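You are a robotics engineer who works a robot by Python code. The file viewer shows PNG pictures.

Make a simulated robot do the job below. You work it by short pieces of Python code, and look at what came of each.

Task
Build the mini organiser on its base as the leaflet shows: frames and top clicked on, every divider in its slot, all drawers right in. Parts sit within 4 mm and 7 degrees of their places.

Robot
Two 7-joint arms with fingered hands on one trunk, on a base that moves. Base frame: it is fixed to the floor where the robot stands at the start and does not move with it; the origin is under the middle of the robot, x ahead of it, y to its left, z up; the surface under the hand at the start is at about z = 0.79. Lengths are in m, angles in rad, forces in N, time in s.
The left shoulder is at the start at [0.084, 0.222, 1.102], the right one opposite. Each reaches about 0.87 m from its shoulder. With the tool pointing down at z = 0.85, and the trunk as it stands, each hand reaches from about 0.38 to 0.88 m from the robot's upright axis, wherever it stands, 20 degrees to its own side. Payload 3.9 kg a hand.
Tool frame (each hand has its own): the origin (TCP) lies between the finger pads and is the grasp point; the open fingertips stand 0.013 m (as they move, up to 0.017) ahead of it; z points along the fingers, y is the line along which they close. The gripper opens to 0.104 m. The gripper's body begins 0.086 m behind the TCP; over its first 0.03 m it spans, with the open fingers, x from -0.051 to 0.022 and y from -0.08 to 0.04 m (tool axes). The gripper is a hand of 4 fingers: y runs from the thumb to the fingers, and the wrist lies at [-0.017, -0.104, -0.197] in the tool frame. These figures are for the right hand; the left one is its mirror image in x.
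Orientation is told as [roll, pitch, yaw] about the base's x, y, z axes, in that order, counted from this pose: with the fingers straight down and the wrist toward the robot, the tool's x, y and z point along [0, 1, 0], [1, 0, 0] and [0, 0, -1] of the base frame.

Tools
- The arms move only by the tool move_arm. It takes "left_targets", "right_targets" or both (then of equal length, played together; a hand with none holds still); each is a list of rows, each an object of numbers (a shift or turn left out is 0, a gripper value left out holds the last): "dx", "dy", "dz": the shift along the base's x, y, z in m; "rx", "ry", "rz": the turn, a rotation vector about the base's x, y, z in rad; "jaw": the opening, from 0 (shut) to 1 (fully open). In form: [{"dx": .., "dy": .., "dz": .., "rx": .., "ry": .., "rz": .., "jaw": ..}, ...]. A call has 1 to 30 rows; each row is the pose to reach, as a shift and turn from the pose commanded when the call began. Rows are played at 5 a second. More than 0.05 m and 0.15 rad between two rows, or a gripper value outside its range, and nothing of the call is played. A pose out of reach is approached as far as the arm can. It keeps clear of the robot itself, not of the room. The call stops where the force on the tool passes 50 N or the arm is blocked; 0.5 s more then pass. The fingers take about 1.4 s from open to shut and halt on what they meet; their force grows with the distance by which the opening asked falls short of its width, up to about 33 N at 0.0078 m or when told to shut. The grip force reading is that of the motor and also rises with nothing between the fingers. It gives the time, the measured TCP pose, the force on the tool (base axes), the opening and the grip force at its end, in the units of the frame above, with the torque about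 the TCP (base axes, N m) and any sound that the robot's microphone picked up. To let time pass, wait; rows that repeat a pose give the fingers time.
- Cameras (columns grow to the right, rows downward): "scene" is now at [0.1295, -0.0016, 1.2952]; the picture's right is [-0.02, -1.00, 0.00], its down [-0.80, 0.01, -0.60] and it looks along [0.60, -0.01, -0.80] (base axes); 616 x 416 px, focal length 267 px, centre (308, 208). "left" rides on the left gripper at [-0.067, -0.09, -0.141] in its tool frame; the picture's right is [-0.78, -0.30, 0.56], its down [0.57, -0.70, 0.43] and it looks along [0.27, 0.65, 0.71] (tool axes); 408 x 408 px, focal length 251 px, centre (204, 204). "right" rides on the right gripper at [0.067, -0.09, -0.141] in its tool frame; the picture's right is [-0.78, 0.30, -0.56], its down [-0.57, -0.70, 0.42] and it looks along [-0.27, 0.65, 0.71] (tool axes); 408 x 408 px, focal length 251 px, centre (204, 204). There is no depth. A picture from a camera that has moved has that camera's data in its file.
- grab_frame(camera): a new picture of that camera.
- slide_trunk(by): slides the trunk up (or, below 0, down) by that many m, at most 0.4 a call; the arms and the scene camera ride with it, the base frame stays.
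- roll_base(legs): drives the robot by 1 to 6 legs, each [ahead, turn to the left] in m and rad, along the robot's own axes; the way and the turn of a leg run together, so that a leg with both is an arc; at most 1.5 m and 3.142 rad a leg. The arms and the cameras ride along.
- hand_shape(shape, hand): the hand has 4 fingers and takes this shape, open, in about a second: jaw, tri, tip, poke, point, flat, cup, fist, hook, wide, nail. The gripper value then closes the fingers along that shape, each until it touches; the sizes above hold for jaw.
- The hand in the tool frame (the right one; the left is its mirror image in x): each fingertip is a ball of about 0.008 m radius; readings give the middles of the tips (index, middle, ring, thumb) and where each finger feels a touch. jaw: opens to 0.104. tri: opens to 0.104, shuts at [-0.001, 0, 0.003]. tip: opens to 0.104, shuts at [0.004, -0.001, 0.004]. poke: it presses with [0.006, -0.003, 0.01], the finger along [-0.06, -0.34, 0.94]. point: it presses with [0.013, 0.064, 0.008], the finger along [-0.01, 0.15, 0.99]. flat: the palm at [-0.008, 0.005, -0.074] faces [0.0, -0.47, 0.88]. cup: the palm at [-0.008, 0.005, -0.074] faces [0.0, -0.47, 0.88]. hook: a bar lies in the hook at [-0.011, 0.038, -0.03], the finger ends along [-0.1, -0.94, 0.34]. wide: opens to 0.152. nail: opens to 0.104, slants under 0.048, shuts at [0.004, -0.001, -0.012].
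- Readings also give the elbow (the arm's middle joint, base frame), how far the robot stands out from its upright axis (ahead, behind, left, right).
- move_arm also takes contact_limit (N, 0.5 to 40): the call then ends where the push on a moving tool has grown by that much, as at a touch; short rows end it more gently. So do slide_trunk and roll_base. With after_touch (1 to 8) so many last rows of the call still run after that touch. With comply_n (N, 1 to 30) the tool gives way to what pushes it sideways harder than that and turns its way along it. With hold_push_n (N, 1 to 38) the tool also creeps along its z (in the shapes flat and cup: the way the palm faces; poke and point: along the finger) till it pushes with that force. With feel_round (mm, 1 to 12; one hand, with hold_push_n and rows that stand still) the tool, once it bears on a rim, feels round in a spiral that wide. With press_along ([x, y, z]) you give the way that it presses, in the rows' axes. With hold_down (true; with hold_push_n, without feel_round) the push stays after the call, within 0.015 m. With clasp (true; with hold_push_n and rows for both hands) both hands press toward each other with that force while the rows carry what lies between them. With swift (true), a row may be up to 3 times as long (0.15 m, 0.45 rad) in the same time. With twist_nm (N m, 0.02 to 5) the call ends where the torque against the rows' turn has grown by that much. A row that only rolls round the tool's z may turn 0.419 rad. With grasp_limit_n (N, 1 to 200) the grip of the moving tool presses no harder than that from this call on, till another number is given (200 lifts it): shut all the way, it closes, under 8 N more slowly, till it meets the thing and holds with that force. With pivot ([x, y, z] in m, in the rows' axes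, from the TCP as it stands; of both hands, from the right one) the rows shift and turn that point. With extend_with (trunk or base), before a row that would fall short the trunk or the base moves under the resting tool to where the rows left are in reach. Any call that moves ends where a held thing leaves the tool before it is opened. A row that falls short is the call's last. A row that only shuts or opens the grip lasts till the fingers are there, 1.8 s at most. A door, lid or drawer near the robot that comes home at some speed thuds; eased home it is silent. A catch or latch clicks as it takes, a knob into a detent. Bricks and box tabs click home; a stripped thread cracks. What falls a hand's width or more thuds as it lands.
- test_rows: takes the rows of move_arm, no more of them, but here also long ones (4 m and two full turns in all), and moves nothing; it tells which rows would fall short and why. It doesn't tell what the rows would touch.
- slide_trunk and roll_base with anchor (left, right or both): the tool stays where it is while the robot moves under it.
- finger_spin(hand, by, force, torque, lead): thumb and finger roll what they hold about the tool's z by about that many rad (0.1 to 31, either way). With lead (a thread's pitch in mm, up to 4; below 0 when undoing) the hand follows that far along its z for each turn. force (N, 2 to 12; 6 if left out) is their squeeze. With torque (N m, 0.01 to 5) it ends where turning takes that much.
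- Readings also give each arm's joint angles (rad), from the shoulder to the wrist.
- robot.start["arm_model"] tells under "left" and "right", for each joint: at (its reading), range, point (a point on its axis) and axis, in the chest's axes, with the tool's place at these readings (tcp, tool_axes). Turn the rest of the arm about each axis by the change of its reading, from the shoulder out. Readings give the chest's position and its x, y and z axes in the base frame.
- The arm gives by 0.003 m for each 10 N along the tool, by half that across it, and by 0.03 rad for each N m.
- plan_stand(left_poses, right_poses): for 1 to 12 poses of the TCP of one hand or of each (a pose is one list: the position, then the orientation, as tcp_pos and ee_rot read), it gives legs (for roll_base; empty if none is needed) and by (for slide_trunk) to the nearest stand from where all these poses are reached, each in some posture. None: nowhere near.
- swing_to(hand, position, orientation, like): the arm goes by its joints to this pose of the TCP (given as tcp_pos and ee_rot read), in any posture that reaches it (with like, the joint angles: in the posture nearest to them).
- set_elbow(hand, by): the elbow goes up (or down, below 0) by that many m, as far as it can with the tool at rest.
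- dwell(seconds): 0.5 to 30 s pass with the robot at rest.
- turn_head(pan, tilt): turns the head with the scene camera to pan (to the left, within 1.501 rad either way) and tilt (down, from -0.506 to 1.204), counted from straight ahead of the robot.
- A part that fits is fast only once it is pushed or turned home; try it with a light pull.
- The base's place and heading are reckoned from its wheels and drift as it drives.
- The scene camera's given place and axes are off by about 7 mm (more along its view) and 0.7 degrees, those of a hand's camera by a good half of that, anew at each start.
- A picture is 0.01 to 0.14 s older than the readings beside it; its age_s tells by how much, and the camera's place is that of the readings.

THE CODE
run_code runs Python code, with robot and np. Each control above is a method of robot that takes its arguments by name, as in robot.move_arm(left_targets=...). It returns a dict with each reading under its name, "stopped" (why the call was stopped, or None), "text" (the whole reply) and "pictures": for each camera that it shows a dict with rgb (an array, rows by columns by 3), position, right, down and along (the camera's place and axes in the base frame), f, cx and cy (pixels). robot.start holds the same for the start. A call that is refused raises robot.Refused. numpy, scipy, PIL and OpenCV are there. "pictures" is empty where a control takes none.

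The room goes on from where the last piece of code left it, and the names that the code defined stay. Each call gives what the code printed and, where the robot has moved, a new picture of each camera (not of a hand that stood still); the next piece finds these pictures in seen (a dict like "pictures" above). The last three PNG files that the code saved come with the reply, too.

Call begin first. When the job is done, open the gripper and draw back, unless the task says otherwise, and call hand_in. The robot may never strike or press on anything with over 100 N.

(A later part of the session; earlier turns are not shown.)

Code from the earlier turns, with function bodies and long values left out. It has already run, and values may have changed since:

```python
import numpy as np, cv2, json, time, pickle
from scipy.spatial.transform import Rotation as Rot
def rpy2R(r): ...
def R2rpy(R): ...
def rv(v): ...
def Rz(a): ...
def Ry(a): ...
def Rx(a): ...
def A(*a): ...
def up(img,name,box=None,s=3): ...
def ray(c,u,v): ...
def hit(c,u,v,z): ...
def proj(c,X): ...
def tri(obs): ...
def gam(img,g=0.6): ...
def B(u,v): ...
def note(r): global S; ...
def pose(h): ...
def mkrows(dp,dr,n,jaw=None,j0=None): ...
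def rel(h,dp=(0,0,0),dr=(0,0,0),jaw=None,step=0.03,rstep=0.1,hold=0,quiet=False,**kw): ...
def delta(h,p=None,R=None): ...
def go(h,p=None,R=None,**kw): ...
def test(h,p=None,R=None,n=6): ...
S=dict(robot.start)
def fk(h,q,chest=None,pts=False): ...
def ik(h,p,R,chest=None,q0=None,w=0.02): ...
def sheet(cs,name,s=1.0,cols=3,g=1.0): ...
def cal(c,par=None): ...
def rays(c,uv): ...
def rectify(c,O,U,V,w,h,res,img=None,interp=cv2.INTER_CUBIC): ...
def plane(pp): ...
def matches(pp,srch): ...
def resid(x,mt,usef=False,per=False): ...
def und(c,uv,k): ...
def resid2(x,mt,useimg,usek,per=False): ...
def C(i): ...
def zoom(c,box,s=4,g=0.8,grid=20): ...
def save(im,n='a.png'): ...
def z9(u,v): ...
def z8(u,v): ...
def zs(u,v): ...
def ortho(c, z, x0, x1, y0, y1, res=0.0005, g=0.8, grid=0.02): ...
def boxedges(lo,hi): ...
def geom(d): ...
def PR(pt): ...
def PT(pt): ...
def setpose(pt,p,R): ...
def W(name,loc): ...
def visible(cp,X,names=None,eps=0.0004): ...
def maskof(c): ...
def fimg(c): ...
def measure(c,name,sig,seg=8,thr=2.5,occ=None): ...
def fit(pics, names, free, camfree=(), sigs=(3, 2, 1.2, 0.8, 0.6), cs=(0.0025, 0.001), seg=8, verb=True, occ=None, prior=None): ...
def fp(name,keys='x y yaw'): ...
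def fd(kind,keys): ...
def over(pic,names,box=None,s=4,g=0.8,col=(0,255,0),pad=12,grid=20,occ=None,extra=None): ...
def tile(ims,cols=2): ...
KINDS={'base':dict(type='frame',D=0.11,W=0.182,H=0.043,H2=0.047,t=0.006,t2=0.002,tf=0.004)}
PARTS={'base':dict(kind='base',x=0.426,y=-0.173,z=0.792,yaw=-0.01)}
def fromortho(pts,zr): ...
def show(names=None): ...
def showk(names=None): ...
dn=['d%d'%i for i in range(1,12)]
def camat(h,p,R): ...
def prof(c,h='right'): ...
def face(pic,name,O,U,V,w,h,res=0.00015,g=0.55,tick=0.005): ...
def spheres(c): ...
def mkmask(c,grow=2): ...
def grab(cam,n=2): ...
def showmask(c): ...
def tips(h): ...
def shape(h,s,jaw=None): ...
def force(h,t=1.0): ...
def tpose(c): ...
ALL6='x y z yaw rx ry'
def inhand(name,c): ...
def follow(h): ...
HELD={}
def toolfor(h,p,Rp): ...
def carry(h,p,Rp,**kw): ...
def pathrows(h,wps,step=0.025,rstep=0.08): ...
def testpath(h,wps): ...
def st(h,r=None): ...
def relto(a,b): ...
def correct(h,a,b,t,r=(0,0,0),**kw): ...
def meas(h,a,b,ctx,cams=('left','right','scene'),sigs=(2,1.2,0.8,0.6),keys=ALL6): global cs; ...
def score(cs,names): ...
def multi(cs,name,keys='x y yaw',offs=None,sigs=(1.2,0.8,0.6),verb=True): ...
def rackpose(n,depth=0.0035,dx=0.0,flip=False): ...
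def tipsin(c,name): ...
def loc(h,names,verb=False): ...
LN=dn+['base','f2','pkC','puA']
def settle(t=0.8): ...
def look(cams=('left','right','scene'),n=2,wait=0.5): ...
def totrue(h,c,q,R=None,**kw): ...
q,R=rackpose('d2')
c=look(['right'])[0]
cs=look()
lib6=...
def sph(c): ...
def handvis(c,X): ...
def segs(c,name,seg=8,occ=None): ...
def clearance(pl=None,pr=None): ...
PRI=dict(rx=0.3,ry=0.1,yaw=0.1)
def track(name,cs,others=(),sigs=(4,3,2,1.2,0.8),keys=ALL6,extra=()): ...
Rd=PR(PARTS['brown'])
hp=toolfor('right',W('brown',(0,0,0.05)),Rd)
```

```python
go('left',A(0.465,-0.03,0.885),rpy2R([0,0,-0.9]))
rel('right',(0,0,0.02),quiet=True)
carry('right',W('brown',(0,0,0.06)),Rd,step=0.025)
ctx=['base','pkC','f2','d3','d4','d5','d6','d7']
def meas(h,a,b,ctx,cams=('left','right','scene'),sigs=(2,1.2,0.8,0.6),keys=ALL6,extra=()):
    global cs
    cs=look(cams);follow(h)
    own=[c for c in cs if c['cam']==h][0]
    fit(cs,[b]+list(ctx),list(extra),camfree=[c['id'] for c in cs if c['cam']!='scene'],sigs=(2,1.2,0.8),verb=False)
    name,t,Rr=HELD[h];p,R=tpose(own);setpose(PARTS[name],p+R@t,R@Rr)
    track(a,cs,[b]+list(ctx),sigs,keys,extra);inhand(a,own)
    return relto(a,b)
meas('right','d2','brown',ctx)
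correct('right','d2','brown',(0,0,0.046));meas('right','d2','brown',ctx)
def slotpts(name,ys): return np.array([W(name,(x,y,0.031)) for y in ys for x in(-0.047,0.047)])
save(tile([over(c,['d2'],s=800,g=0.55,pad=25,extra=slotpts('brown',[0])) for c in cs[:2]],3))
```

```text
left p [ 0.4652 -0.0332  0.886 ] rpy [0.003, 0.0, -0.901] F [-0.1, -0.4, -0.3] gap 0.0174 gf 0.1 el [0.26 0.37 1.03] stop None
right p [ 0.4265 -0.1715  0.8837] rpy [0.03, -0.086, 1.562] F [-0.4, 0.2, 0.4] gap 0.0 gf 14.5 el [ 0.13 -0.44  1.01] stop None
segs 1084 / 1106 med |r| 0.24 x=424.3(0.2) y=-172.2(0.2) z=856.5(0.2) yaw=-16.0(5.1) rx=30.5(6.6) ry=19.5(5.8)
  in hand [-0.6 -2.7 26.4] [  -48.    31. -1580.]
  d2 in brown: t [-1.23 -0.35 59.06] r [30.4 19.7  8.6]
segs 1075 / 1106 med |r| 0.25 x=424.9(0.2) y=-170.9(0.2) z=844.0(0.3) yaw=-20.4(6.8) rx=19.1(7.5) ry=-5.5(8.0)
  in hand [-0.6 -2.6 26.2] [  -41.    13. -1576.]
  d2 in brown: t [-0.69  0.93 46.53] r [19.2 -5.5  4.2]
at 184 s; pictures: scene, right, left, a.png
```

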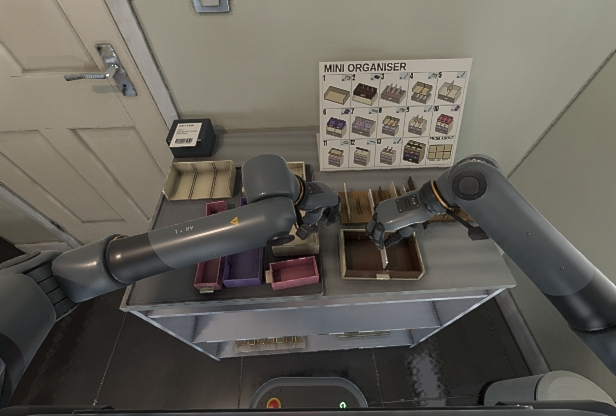

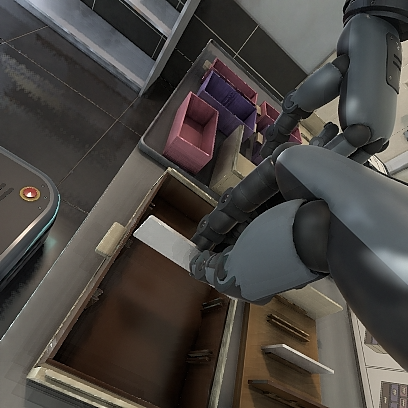

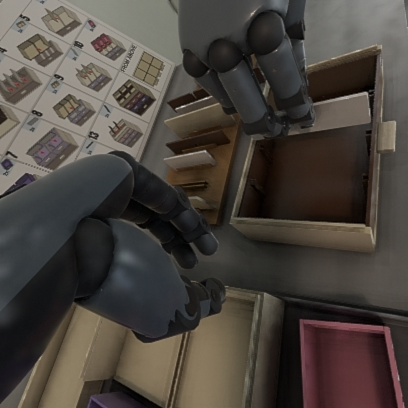

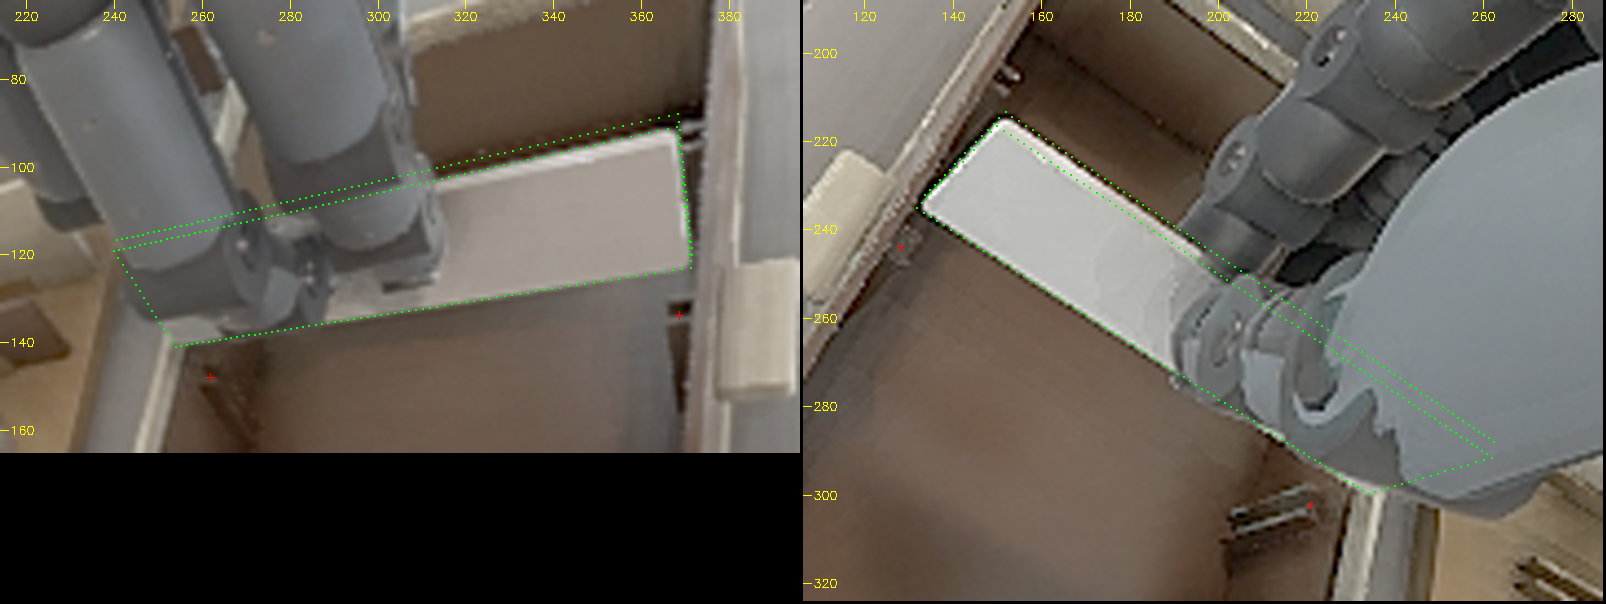

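```python
_segs=segs
def silh(c,name):
    pt=PARTS[name];d=KINDS[pt['kind']];E=geom(d)[0];o=(c['position']-PT(pt))@PR(pt);cen=A(0,0,d['H']/2);keep=[]
    for k,(p,q) in enumerate(E[:12]):
        ax=[a for a in range(3) if abs(p[a]-q[a])<1e-9]
        f=[(o[a]-p[a])*np.sign(p[a]-cen[a])>0 for a in ax]
        if f[0]!=f[1]: keep.append(k)
    return keep
def segs(c,name,seg=8,occ=None):
    sg,E=_segs(c,name,seg,occ)
    if len(sg) and KINDS[PARTS[name]['kind']]['type']=='plate':
        sg=sg[np.isin(sg[:,0].astype(int),silh(c,name))]
    return sg,E
k0=dict(KINDS['gl'])
KINDS['gl']['H']=0.030
track('d2',cs,['brown']+ctx[:3]+['d3','d4','d5','d7'],(2,1.2,0.8,0.6),extra=fd('gl','H L'));inhand('d2',cs[1]);relto('d2','brown')
save(tile([over(c,['d2'],s=800,g=0.55,pad=25,extra=slotpts('brown',[0])) for c in cs[:2]],3))
```

```text
segs 980 / 1008 med |r| 0.25 x=426.8(0.5) y=-171.1(0.2) z=843.8(0.3) yaw=-26.3(6.9) rx=0.1(8.2) ry=0.2(8.3) H=29.9(0.3) L=101.8(1.0)
  in hand [-2.5 -2.8 26.3] [  -52.    33. -1582.]
  d2 in brown: t [ 1.16  0.76 46.38] r [ 0.1  0.2 -1.6]
at 184 s; pictures: a.png
```

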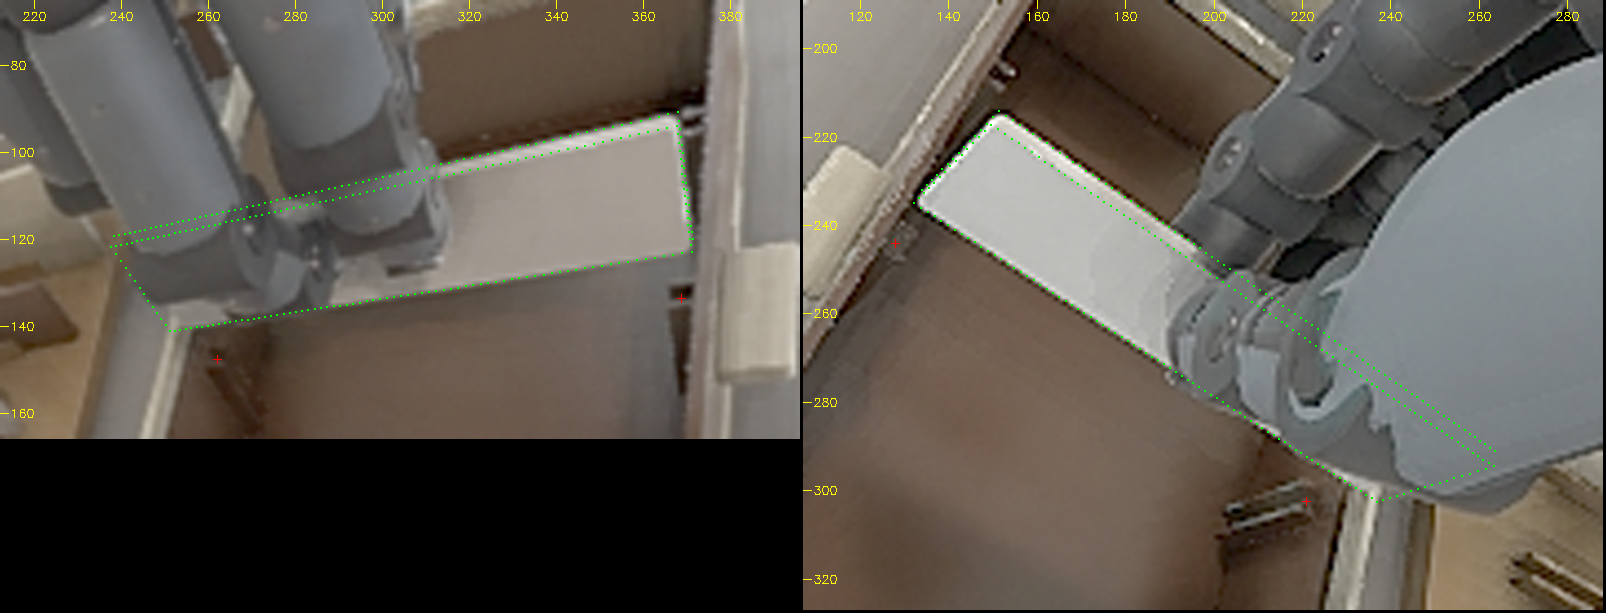

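```python
KINDS['gl'].update(L=0.0983,H=0.030,t=0.0028)
for n in('d6','d11'): PARTS[n]['z']=0.8008
rest=[n for n in dn if n not in('d1','d2')]
fit([4,5,6,7,8,9,11,12,13,14,15,16,17,18,19,20,21,26],rest,sum([fp(n,'x y z') for n in rest],[])+sum([fd(k,'L H') for k in('tan','gs','ds','dl')],[]),sigs=(1.2,0.8,0.6),prior=dict(z=0.002),verb=False)
show(rest);showk(('tan','gs','ds','dl'))
PARTS['d2']['x']-=0.0017
track('d2',cs,['brown']+ctx,(1.2,0.8,0.6));inhand('d2',cs[1]);relto('d2','brown')
correct('right','d2','brown',(0,0,0.040));meas('right','d2','brown',ctx)
save(tile([over(c,['d2'],s=800,g=0.55,pad=25,extra=slotpts('brown',[0])) for c in cs[:2]],3))
```

```text
d3 x=584.6 y=-178.1 z=798.2 yaw=31.4
d4 x=585.9 y=-210.1 z=799.6 yaw=31.1
d5 x=586.8 y=-242.2 z=800.8 yaw=33.1
d6 x=587.9 y=-274.4 z=801.1 yaw=34.1
d7 x=588.8 y=-306.5 z=801.6 yaw=34.0
d8 x=589.8 y=-338.6 z=798.0 yaw=37.8
d9 x=590.6 y=-370.5 z=801.1 yaw=31.5
d10 x=592.3 y=-402.9 z=799.1 yaw=34.0
d11 x=592.7 y=-434.7 z=801.1 yaw=32.0
tan L=104.5 t=3.2 H=40.5
gs L=73.6 t=2.8 H=33.2
ds L=98.0 t=2.9 H=27.6
dl L=168.4 t=3.1 H=24.9
segs 984 / 1013 med |r| 0.25 x=425.0(0.2) y=-171.1(0.2) z=843.8(0.3) yaw=-26.6(6.8) rx=0.3(8.1) ry=0.7(7.8)
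  in hand [-0.7 -2.8 26.4] [  -51.    33. -1582.]
  d2 in brown: t [-0.61  0.75 46.32] r [ 0.3  0.7 -1.9]
segs 983 / 1014 med |r| 0.26 x=425.6(0.2) y=-172.3(0.2) z=836.6(0.3) yaw=-25.1(6.6) rx=0.5(8.3) ry=0.7(8.1)
  in hand [-0.7 -2.9 26.3] [  -51.    33. -1580.]
  d2 in brown: t [ 0.06 -0.45 39.19] r [ 0.5  0.7 -0.4]
at 185 s; pictures: scene, right, a.png
```

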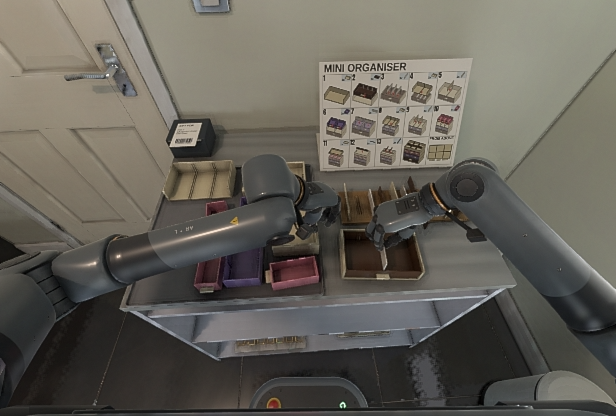

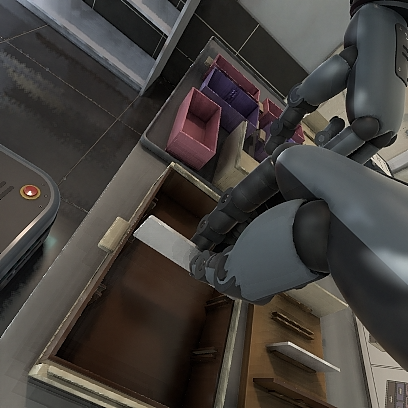

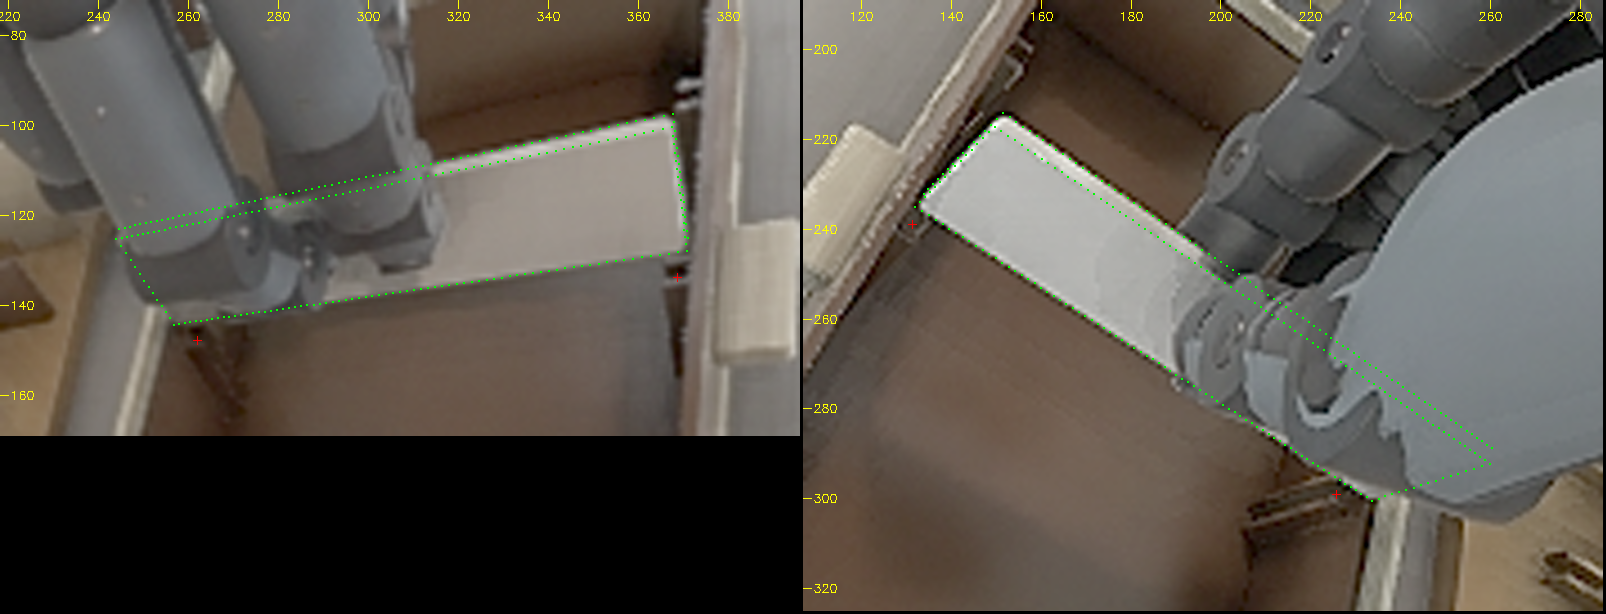

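```python
r=correct('right','d2','brown',(0,0,0.026),contact_limit=2.5,step=0.0015);meas('right','d2','brown',ctx)
print(S['right_mean force'])
save(tile([over(c,['d2'],s=800,g=0.55,pad=25,extra=slotpts('brown',[0])) for c in cs[:2]],3))
```

```text
right p [ 0.4264 -0.1719  0.8572] rpy [0.012, -0.054, 1.554] F [1.0, -0.3, 1.0] gap 0.0 gf 14.7 el [ 0.13 -0.43  1.01] stop stopped in row 7 (right hand): the force on the tool changed by as much as was asked; the commanded pose now lies on the row's line, as far along as the tool got
   >> stopped in row 7 (right hand): the force on the tool changed by as much as was asked; the commanded pose now lies on the row's line, as far along as the tool got
segs 977 / 1011 med |r| 0.26 x=425.8(0.3) y=-172.2(0.2) z=829.8(0.3) yaw=-30.9(6.8) rx=-2.2(8.3) ry=-5.7(8.4)
  in hand [-0.9 -2.8 26.3] [  -60.    27. -1585.]
  d2 in brown: t [ 0.23 -0.31 32.39] r [-2.2 -5.7 -6.2]
[-0.17, -0.14, -0.1]
at 187 s; pictures: scene, right, a.png
```

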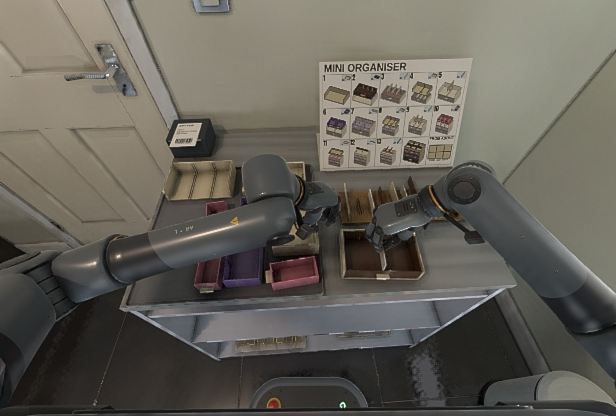

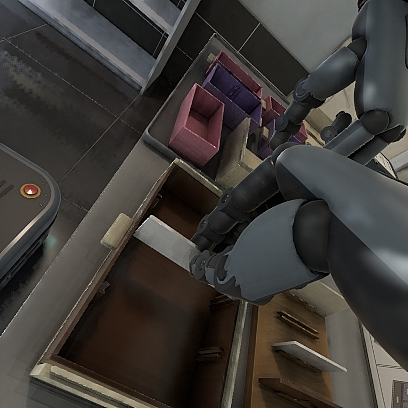

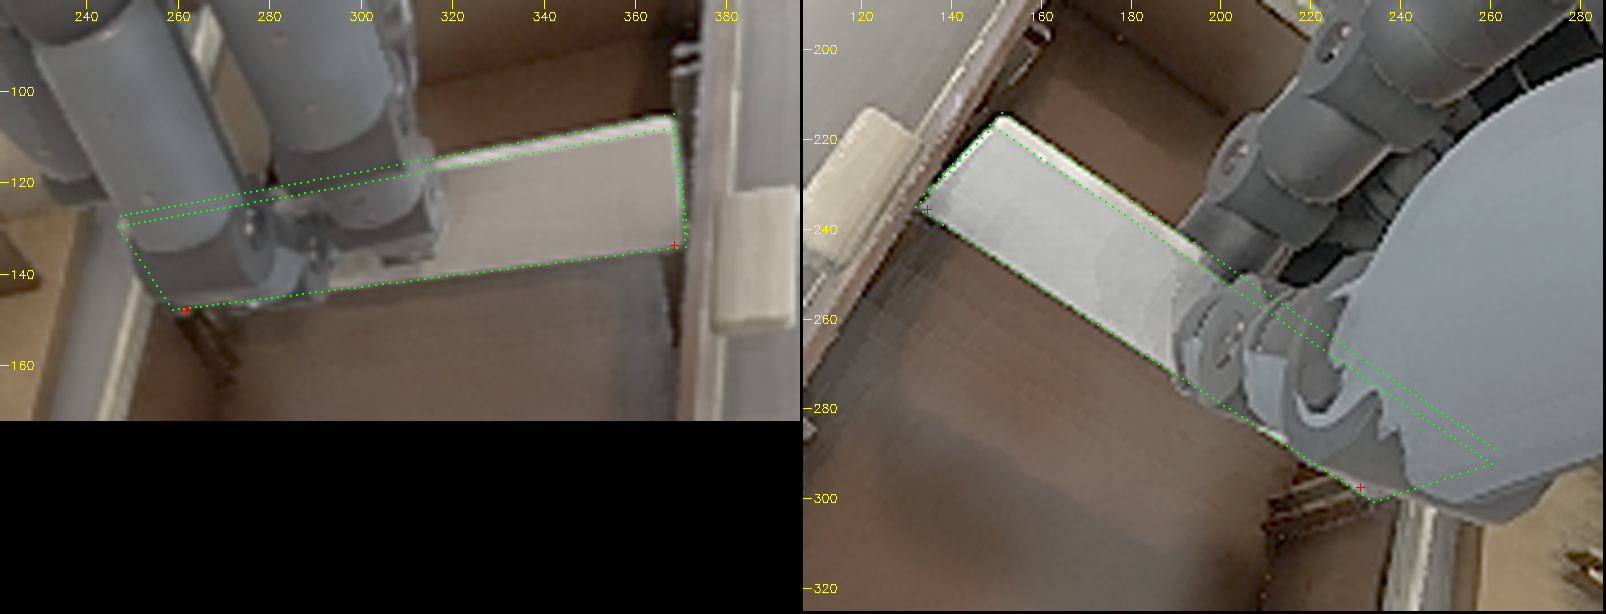

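```python
def st(h,r=None):
    r=r or S
    s=r.get('stopped');s=None if s is None else s[:75]
    print(h,'p',np.array(r[h+'_tcp_pos']),'rpy',r[h+'_ee_rot'],'F',r[h+'_ft_force'],'gap',r[h+'_finger_gap'],'gf',r[h+'_grip_force'],'el',np.round(r[h+'_elbow'],2),'stop',s)
    known=('clock','left_','right_','trunk travel','robot x','stands out','chest','head pan','left joints allow','right joints allow','stopped in row')
    for l in r['text'].split('\n'):
        if l.strip() and not l.startswith(known): print('   >>',l)
for off in (0.0002,0.0006,-0.0004):
    correct('right','d2','brown',(0,off,0.034));t,rr=meas('right','d2','brown',ctx)
    r=rel('right',(0,0,-0.008),contact_limit=3.5,step=0.001);t,rr=meas('right','d2','brown',ctx);print(S['right_mean force'])
    if t[2]<0.029: break
save(tile([over(c,['d2'],s=800,g=0.55,pad=25,extra=slotpts('brown',[0])) for c in cs[:2]],3))
```

```text
segs 963 / 999 med |r| 0.26 x=425.7(0.3) y=-171.2(0.2) z=831.8(0.3) yaw=-21.2(6.7) rx=-0.8(8.3) ry=-7.0(8.5)
  in hand [-0.9 -2.9 26.3] [  -59.    27. -1585.]
  d2 in brown: t [ 0.15  0.64 34.31] r [-0.8 -7.   3.5]
right p [ 0.4271 -0.1706  0.8512] rpy [0.011, -0.054, 1.563] F [0.6, 0.6, -0.7] gap 0.0 gf 15.0 el [ 0.13 -0.43  1.  ] stop None
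segs 964 / 1000 med |r| 0.32 x=426.0(0.3) y=-172.0(0.2) z=824.1(0.3) yaw=-22.1(7.2) rx=-3.4(8.5) ry=-4.1(9.3)
  in hand [-0.9 -2.9 26.3] [  -58.    33. -1584.]
  d2 in brown: t [ 0.39 -0.2  26.69] r [-3.4 -4.1  2.6]
[-0.28, -0.05, 0.11]
at 191 s; pictures: scene, right, a.png
```

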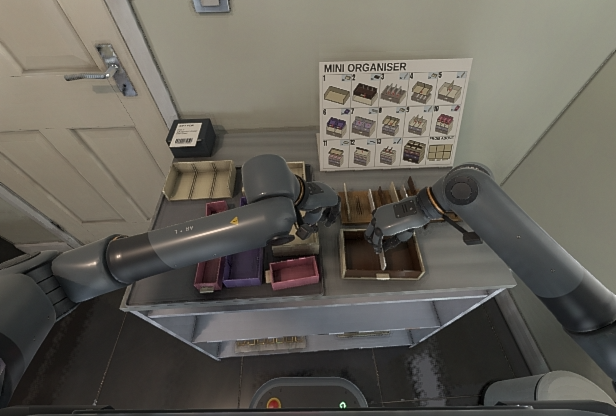

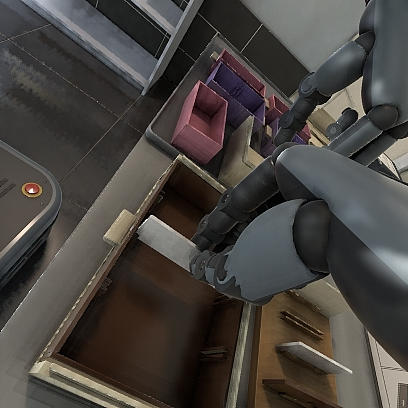

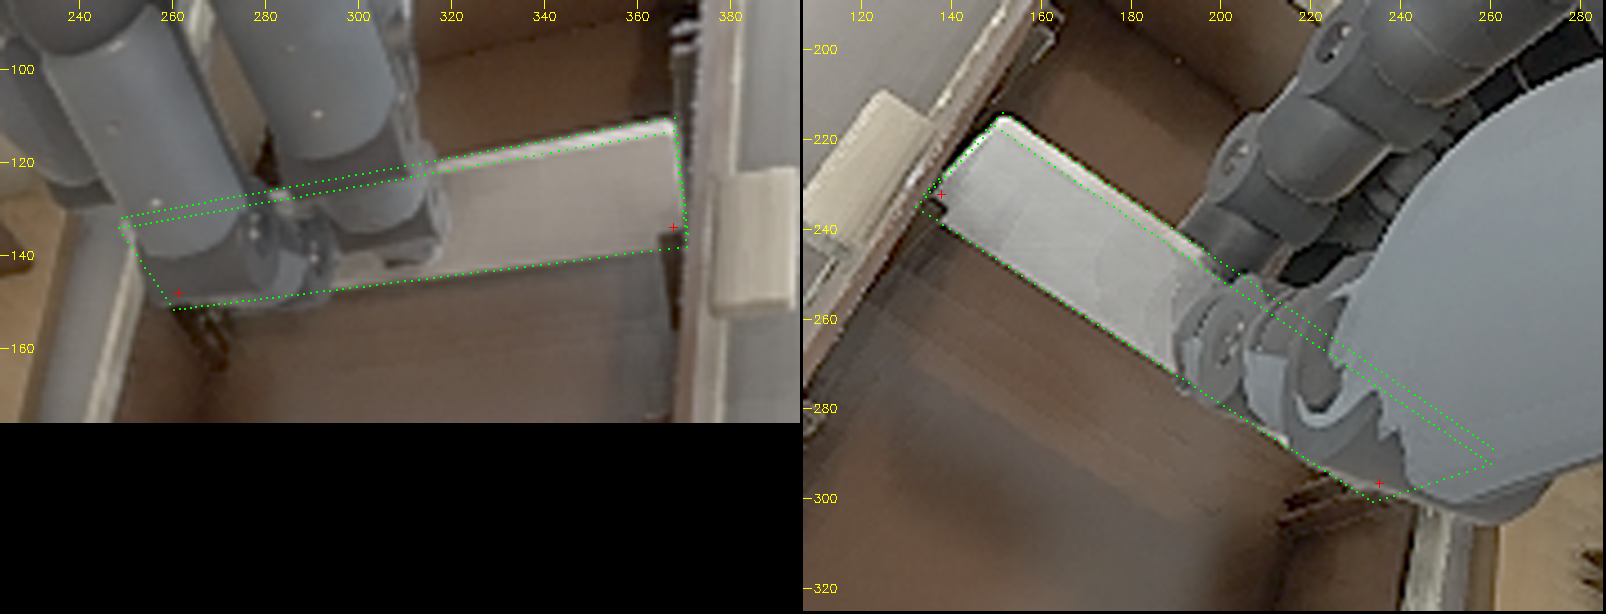

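```python
r=rel('right',(0,0,-0.028),contact_limit=6,step=0.002);t,rr=meas('right','d2','brown',ctx);print(S['right_mean force']);tips('right')
save(tile([over(c,['d2'],s=800,g=0.55,pad=25,extra=slotpts('brown',[0])) for c in cs[:2]],3))
```

```text
right p [ 0.4273 -0.1716  0.8283] rpy [0.011, -0.054, 1.563] F [0.2, 0.5, 0.9] gap 0.0 gf 14.9 el [ 0.12 -0.43  1.  ] stop stopped in row 14 (right hand): the force on the tool changed by as much as
segs 932 / 976 med |r| 0.35 x=427.0(0.6) y=-172.1(0.4) z=800.4(0.6) yaw=-28.3(17.7) rx=-1.3(19.5) ry=-11.0(19.9)
  in hand [-0.2 -3.  25.8] [  -67.    23. -1596.]
  d2 in brown: t [ 1.48 -0.18  2.96] r [ -1.3 -11.   -3.6]
[0.06, 0.11, 1.62]
  tips [[0.0069, 0.0064, 0.0044], [-0.011, 0.0063, 0.0032], [-0.0307, -0.0044, -0.0633], [-0.0002, -0.0069, 0.0021]] [('right_touch', [[0.0068, 0.0014, 0.0046], [-0.0112, 0.0017, 0.0035], None, [0.0004, -0.0021, 0.0022]])]
at 195 s; pictures: scene, right, a.png
```

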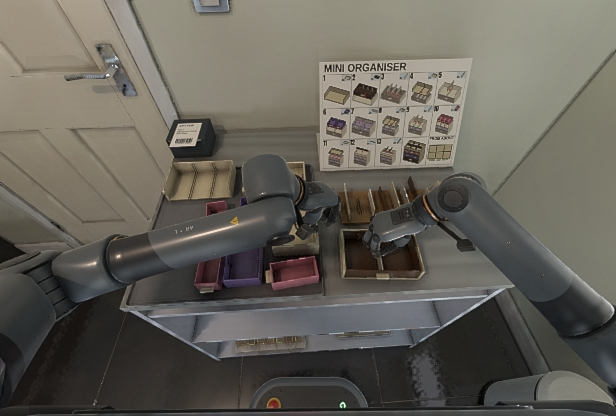

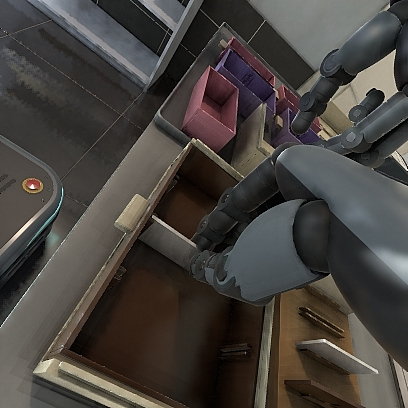

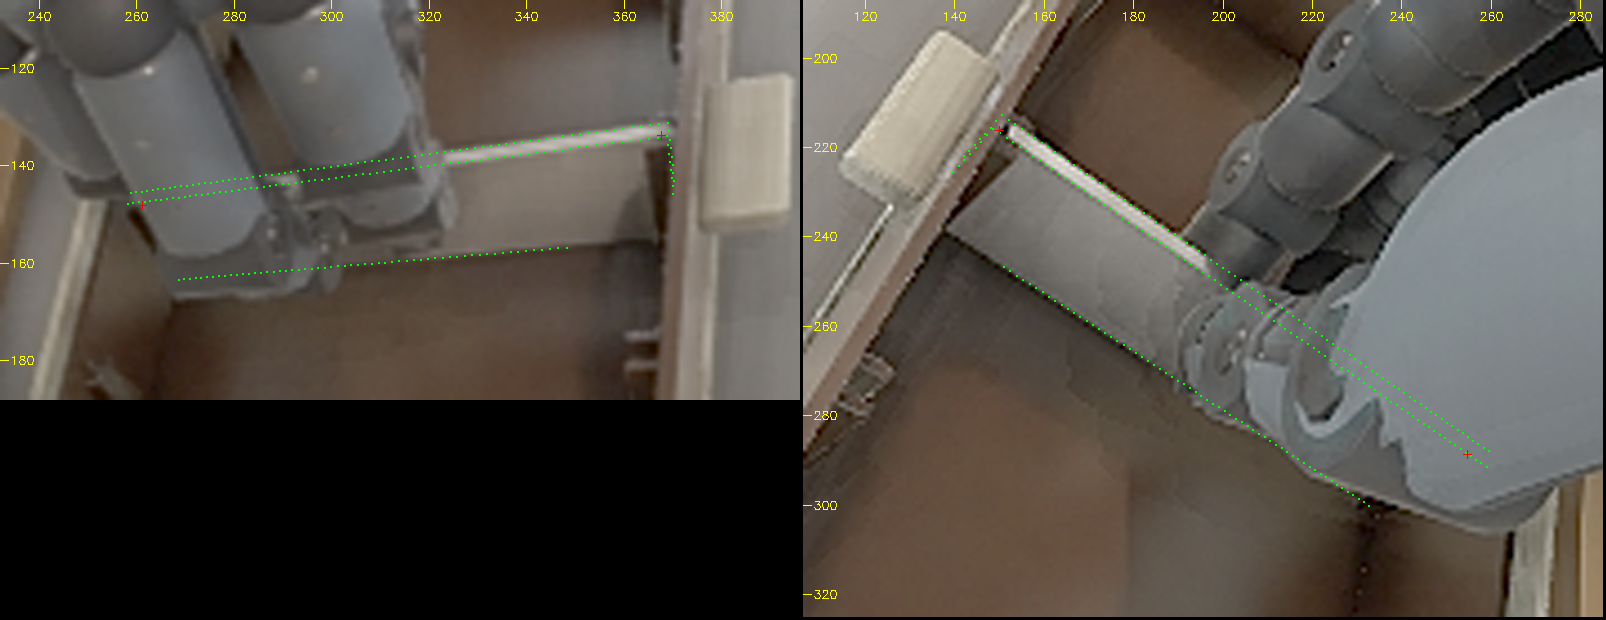

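```python
def seat(n,b,t,yaw=0.0):
    setpose(PARTS[n],W(b,t),PR(PARTS[b])@Rz(yaw));CHILD[n]=(b,np.array(t,float),yaw)
CHILD={}
def release(h,jaw=0.09,up=0.03):
    rel(h,jaw=jaw,hold=1,quiet=True);HELD.pop(h,None)
    rel(h,(0,0,up),step=0.006,quiet=True)
release('right');seat('d2','brown',(0,0,0.003))
def inrack(): return [n for n in dn if n not in CHILD and not any(v[0]==n for v in HELD.values())]
def pick_div(n,depth=0.003,dy=-0.001,dx=0.0,jaw=0.08,grip=15,zsafe=0.89):
    global cs
    p,R=pose('right')
    if p[2]<zsafe: rel('right',(0,0,zsafe-p[2]),quiet=True)
    q,R=rackpose(n,depth,dx)
    r=go('right',A(q[0],q[1],max(zsafe,pose('right')[0][2])),R,jaw=jaw,quiet=True,step=0.035)
    r=go('right',q+A(0,dy,0.03),R,quiet=True)
    c=look(['right'])[0];nb=inrack()
    fit([c],nb+['base'],[],camfree=[c['id']],sigs=(2,1.2,0.8),verb=False)
    fit([c],nb+['base'],fp(n,'rx'),camfree=[c['id']],sigs=(2,1.2,0.8,0.6),prior=dict(rx=0.1))
    top=W(n,(dx,0,KINDS[PARTS[n]['kind']]['H']-0.006));q[:2]=top[:2]
    totrue('right',c,q+A(0,dy,0.022),R)
    r=rel('right',(0,0,-0.022),step=0.003,contact_limit=3)
    if r['stopped']: return False
    r=rel('right',jaw=0,hold=1,grasp_limit_n=grip,quiet=True);tips('right')
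    c=look(['right'],wait=0.5)[0];fit([c],[k for k in nb if k!=n]+['base'],[],camfree=[c['id']],sigs=(2,1.2,0.8),verb=False);inhand(n,c)
    r=rel('right',(0,0,0.018),step=0.003,contact_limit=5)
    if r['stopped']: return False
    r=rel('right',(0,0,0.042),step=0.01,quiet=True);follow('right')
    return True
print(pick_div('d6'))
cs=look();follow('right')
save(tile([over(c,['d5','d6','d7'],s=620,g=0.6,pad=30) for c in cs],3))
```

```text
segs 253 / 255 med |r| 0.18 rx=8.2(7.3)
right p [ 0.5887 -0.2765  0.8295] rpy [-0.006, -0.005, 1.604] F [-0.1, -0.7, 0.9] gap 0.0086 gf 0.2 el [ 0.26 -0.39  1.04] stop None
  tips [[0.0069, 0.0063, 0.0042], [-0.0111, 0.0058, 0.0033], [-0.0295, -0.0072, -0.0579], [-0.0003, -0.0072, 0.0018]] [('right_touch', [[0.0065, 0.001, 0.0033], [-0.0111, 0.0022, 0.0041], None, [0.0003, -0.0016, 0.0016]])]
  in hand [ 0.6  0.2 26.1] [    9.    -1. -1573.]
right p [ 0.5902 -0.2777  0.8473] rpy [-0.006, -0.005, 1.604] F [0.5, 0.3, 0.2] gap 0.0 gf 15.1 el [ 0.26 -0.4   1.05] stop None
True
at 209 s; pictures: scene, right, a.png
```

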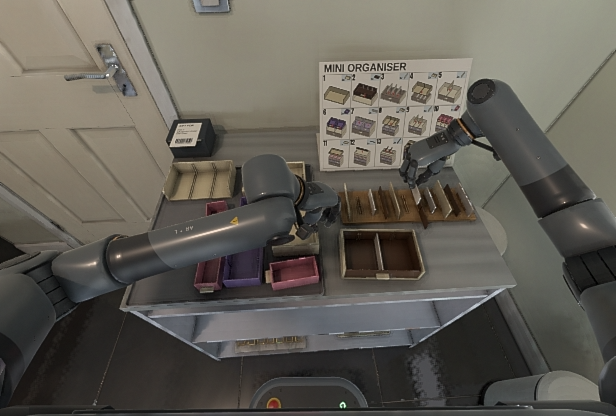

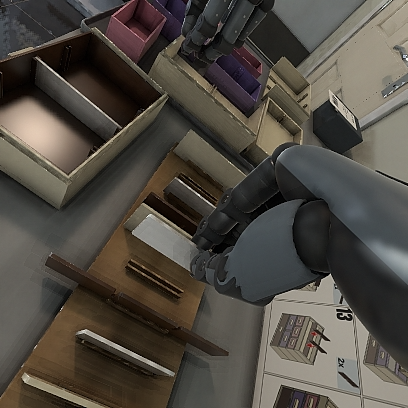

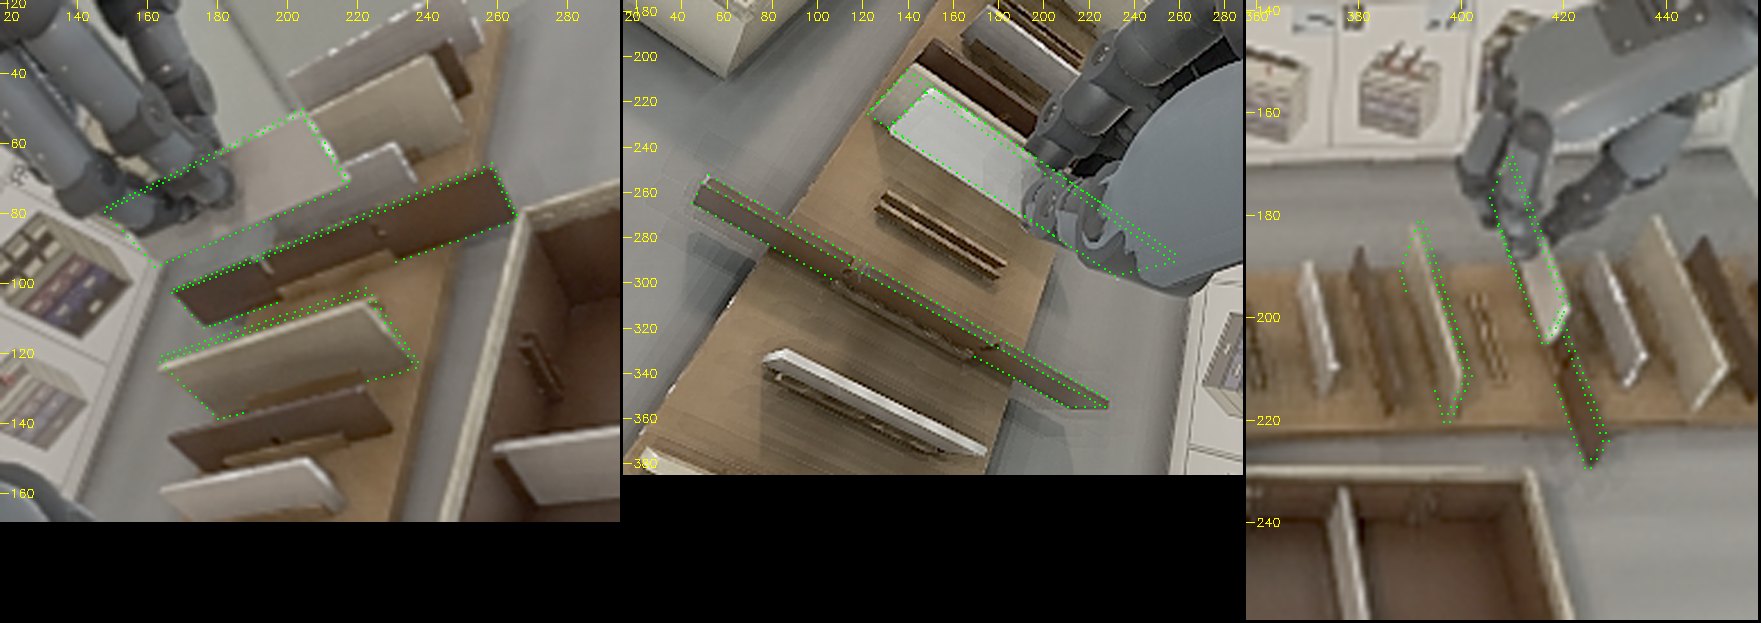

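```python
PARTS['d5']['rx']=-0.11;PARTS['d5']['y']+=0.0005
def reseat():
    for n,(b,t,yaw) in CHILD.items(): setpose(PARTS[n],W(b,t),PR(PARTS[b])@Rz(yaw))
def meas(h,a,b,ctx,cams=('left','right','scene'),sigs=(2,1.2,0.8,0.6),keys=ALL6,extra=(),yaw=0.0,org=(0,0,0),verb=True):
    global cs
    cs=look(cams);follow(h)
    own=[c for c in cs if c['cam']==h][0];cf=[c['id'] for c in cs if c['cam']!='scene']
    fit(cs,[b]+list(ctx),list(extra),camfree=cf,sigs=(2,1.2,0.8),verb=False,prior=dict(x=0.001,y=0.001,yaw=0.01));reseat()
    name,t,Rr=HELD[h];p,R=tpose(own);setpose(PARTS[name],p+R@t,R@Rr)
    Ms,r=fit(cs,[a,b]+list(ctx),fp(a,keys),camfree=cf,sigs=sigs,prior=PRI,verb=False)
    pt=PARTS[a];p,R=tpose(own);HELD[h]=(a,R.T@(PT(pt)-p),R.T@PR(pt))
    Rb_=PR(PARTS[b])@Rz(yaw);t=Rb_.T@(PT(pt)-W(b,org));rr=Rot.from_matrix(Rb_.T@PR(pt)).as_rotvec()
    if verb: print('  %s/%s t'%(a,b),(t*1000).round(2),'r',(rr*1000).round(0),'| hand',(HELD[h][1]*1000).round(1),'| med %.2f'%np.median(np.abs(r)),'F',S.get(h+'_mean force'))
    return t,rr
class Job:
    def __init__(s,h,a,b,org,yaw,ctx,extra=()): s.h,s.a,s.b,s.org,s.yaw,s.ctx,s.extra=h,a,b,np.array(org,float),yaw,ctx,extra
    def m(s,**kw):
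        s.t,s.r=meas(s.h,s.a,s.b,s.ctx,extra=s.extra,yaw=s.yaw,org=s.org,**kw);return s.t,s.r
    def to(s,t,r=(0,0,0),**kw):
        return correct(s.h,s.a,s.b,s.org+Rz(s.yaw)@np.array(t,float),Rot.from_matrix(Rz(s.yaw)@rv(r)).as_rotvec(),**kw)
    def carry(s,t,**kw):
        return carry(s.h,W(s.b,s.org+Rz(s.yaw)@np.array(t,float)),PR(PARTS[s.b])@Rz(s.yaw),**kw)
    def show(s,name='a.png',size=760,g=0.55,pad=25,both=False,n=2):
        save(tile([over(c,[s.a]+([s.b] if both else []),s=size,g=g,pad=pad) for c in cs[:n]],3),name)
def peck(J,zrim,zslot,offs=(0.0002,0.0005,-0.0003,0.0,0.0008,-0.0007),lim=3.5):
    if zrim is not None:
        for i in range(5):
            for k in range(3):
                J.to((0,0,zrim+0.0025));t,r=J.m()
                if abs(t[0])<0.0005 and abs(t[1])<0.001 and np.abs(r).max()<0.015: break
            res=rel(J.h,(0,0,min(zrim-0.003,zslot+0.003)-t[2]),contact_limit=2.5,step=0.001,quiet=True);t,r=J.m()
            if t[2]+0.05*abs(r[1])<zrim-0.001 or (not res['stopped'] and abs(r[1])<0.02): break
        else: print('rim not passed');return False
    for off in offs:
        J.to((0,off,zslot+0.0025));t,r=J.m()
        if t[2]<zslot-0.002 and abs(r[1])<0.02: return True
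        res=rel(J.h,(0,0,zslot-0.005-t[2]),contact_limit=lim,step=0.001,quiet=True);t,r=J.m()
        if t[2]+0.05*abs(r[1])<zslot-0.002 and abs(t[1])<0.001: return True
        if np.abs(r).max()>0.08: print('turned in the grip');return False
    return False
ctx=['base','pkC','f2','d3','d4','d7','d8','d9','d2']
J=Job('right','d6','brown',(0,-0.0417,0),0.0,ctx,fp('brown')+fp('base'))
J.carry((0,0,0.075),step=0.03)
go('left',A(0.465,-0.07,0.885),rpy2R([0,0,-0.9]),quiet=True)
J.carry((0,0,0.058));J.m(sigs=(3,2,1.2,0.8,0.6));J.to((0,0,0.046));J.m();relto('brown','base');show(['base']);J.show()
```

```text
right p [ 0.4246 -0.2159  0.8972] rpy [-0.002, 0.007, 1.548] F [0.4, 1.1, 0.6] gap 0.0 gf 15.1 el [ 0.12 -0.46  1.03] stop None
right p [ 0.4255 -0.2138  0.8832] rpy [-0.008, 0.007, 1.548] F [0.7, -0.1, -0.4] gap 0.0 gf 15.1 el [ 0.12 -0.45  1.02] stop None
  d6/brown t [-1.16 -1.91 58.01] r [-54.   0.   2.] | hand [ 0.8 -2.2 26.9] | med 0.26 F [0.07, 0.13, -0.33]
  d6/brown t [-0.18  0.59 47.28] r [ 0. -4. -3.] | hand [ 0.9 -2.4 26.5] | med 0.22 F [-0.17, 0.18, -0.12]
  brown in base: t [-1.94  0.42  7.03] r [ 0.   0.  -1.6]
base x=429.1 y=-173.4 z=790.4 yaw=-17.6
at 214 s; pictures: scene, right, left, a.png
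```

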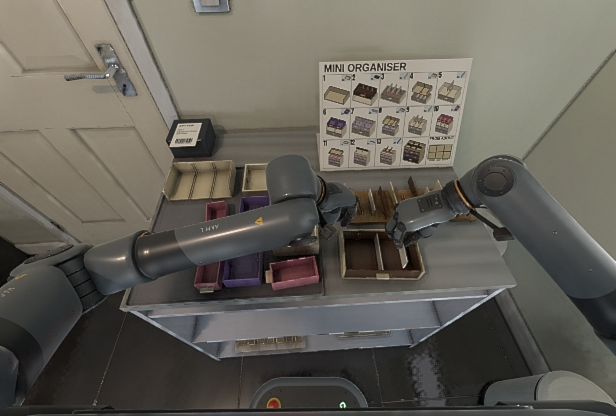

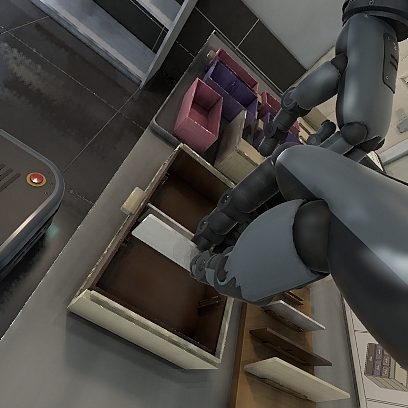

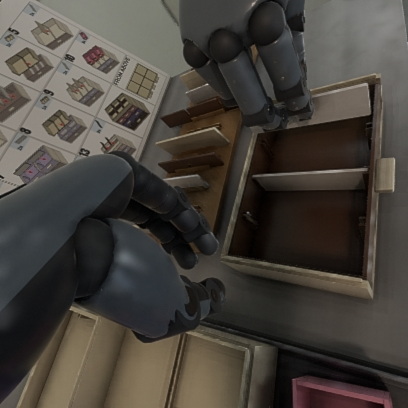

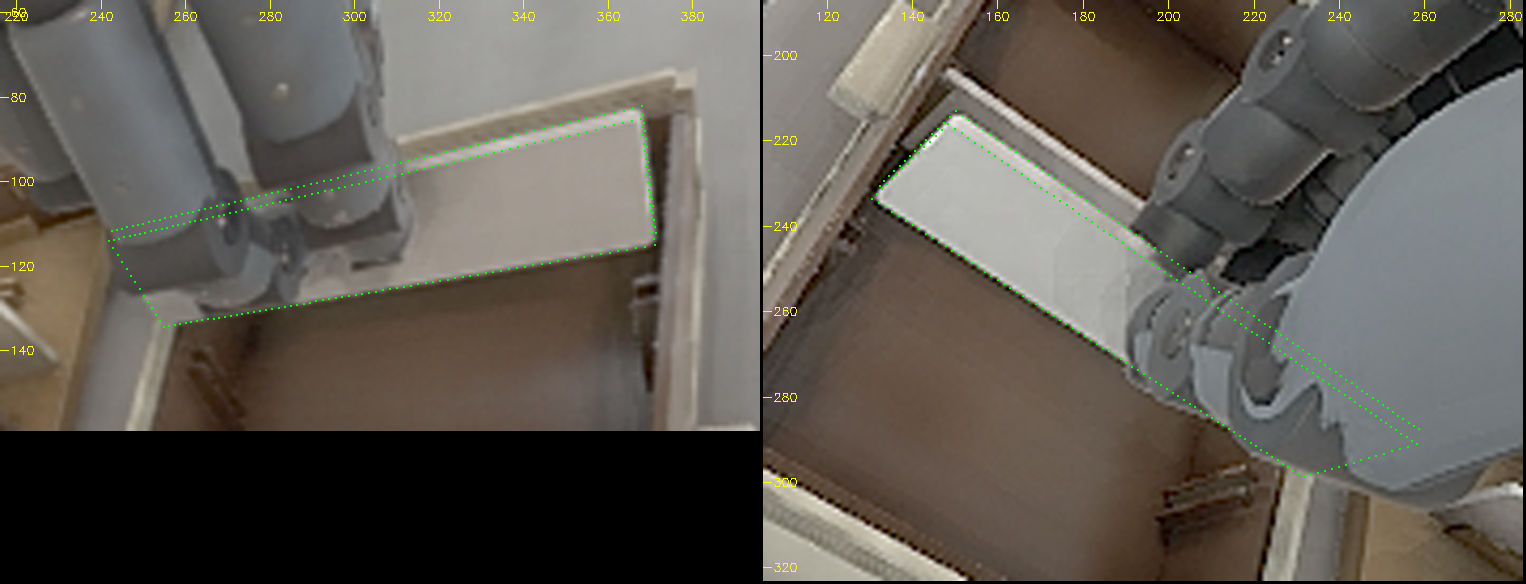

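```python
ok=peck(J,0.037,0.031);print(ok);J.show()
```

```text
d6/brown t [ 0.28  0.25 39.75] r [ 4. -5. -3.] | hand [ 0.9 -2.4 26.4] | med 0.22 F [-0.41, -0.44, -0.53]
  d6/brown t [ 0.71  0.4  34.22] r [  9. -47. -13.] | hand [-0.3 -2.4 26.3] | med 0.23 F [-0.98, -0.28, 1.16]
  d6/brown t [-0.62 -0.43 39.7 ] r [-6. 44.  4.] | hand [ 0.9 -2.3 26.7] | med 0.25 F [0.14, 0.17, -0.31]
  d6/brown t [-0.08  1.99 38.94] r [  5. -11.  -9.] | hand [ 1.2 -3.4 24.9] | med 0.26 F [-0.25, -0.18, -0.14]
  d6/brown t [ 0.25 -1.88 40.23] r [-5. 11.  3.] | hand [ 0.8 -2.5 26.3] | med 0.24 F [-0.39, 0.28, -0.39]
  d6/brown t [ 0.36 -1.35 34.08] r [  1. -40.  -1.] | hand [-0.4 -2.4 26.4] | med 0.25 F [-1.27, -0.09, 1.45]
  d6/brown t [-0.13  1.76 40.13] r [ 0. 32. -6.] | hand [ 1.1 -3.8 24.1] | med 0.25 F [-0.28, -0.18, 0.0]
  d6/brown t [-0.27 -2.52 38.58] r [-10.  34.  31.] | hand [ 1.  -2.4 27. ] | med 0.22 F [0.45, 0.25, -0.1]
  d6/brown t [-0.2   0.36 39.65] r [4. 6. 1.] | hand [ 1.1 -2.8 26.2] | med 0.24 F [-0.13, -0.23, -0.1]
  d6/brown t [-0.38  0.1  34.53] r [4. 5. 1.] | hand [ 1.  -2.7 26.2] | med 0.25 F [0.01, 0.06, 0.09]
  d6/brown t [ 0.19  0.13 33.01] r [-4. -2. -0.] | hand [ 1.1 -2.9 26.1] | med 0.24 F [-0.31, -0.21, 0.07]
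  d6/brown t [-0.71  1.37 28.07] r [-7. -9. -7.] | hand [ 1.3 -3.8 24.8] | med 0.26 F [0.04, 0.17, 0.26]
  d6/brown t [ 0.27 -0.56 31.48] r [  7.  -4. -13.] | hand [ 1.1 -2.7 26.4] | med 0.23 F [-0.16, 0.12, -0.16]
  d6/brown t [ 0.44 -0.4  26.77] r [ 7. -3. -4.] | hand [ 0.9 -2.7 26.4] | med 0.24 F [-0.51, 0.47, 0.14]
True
at 236 s; pictures: scene, right, a.png
```

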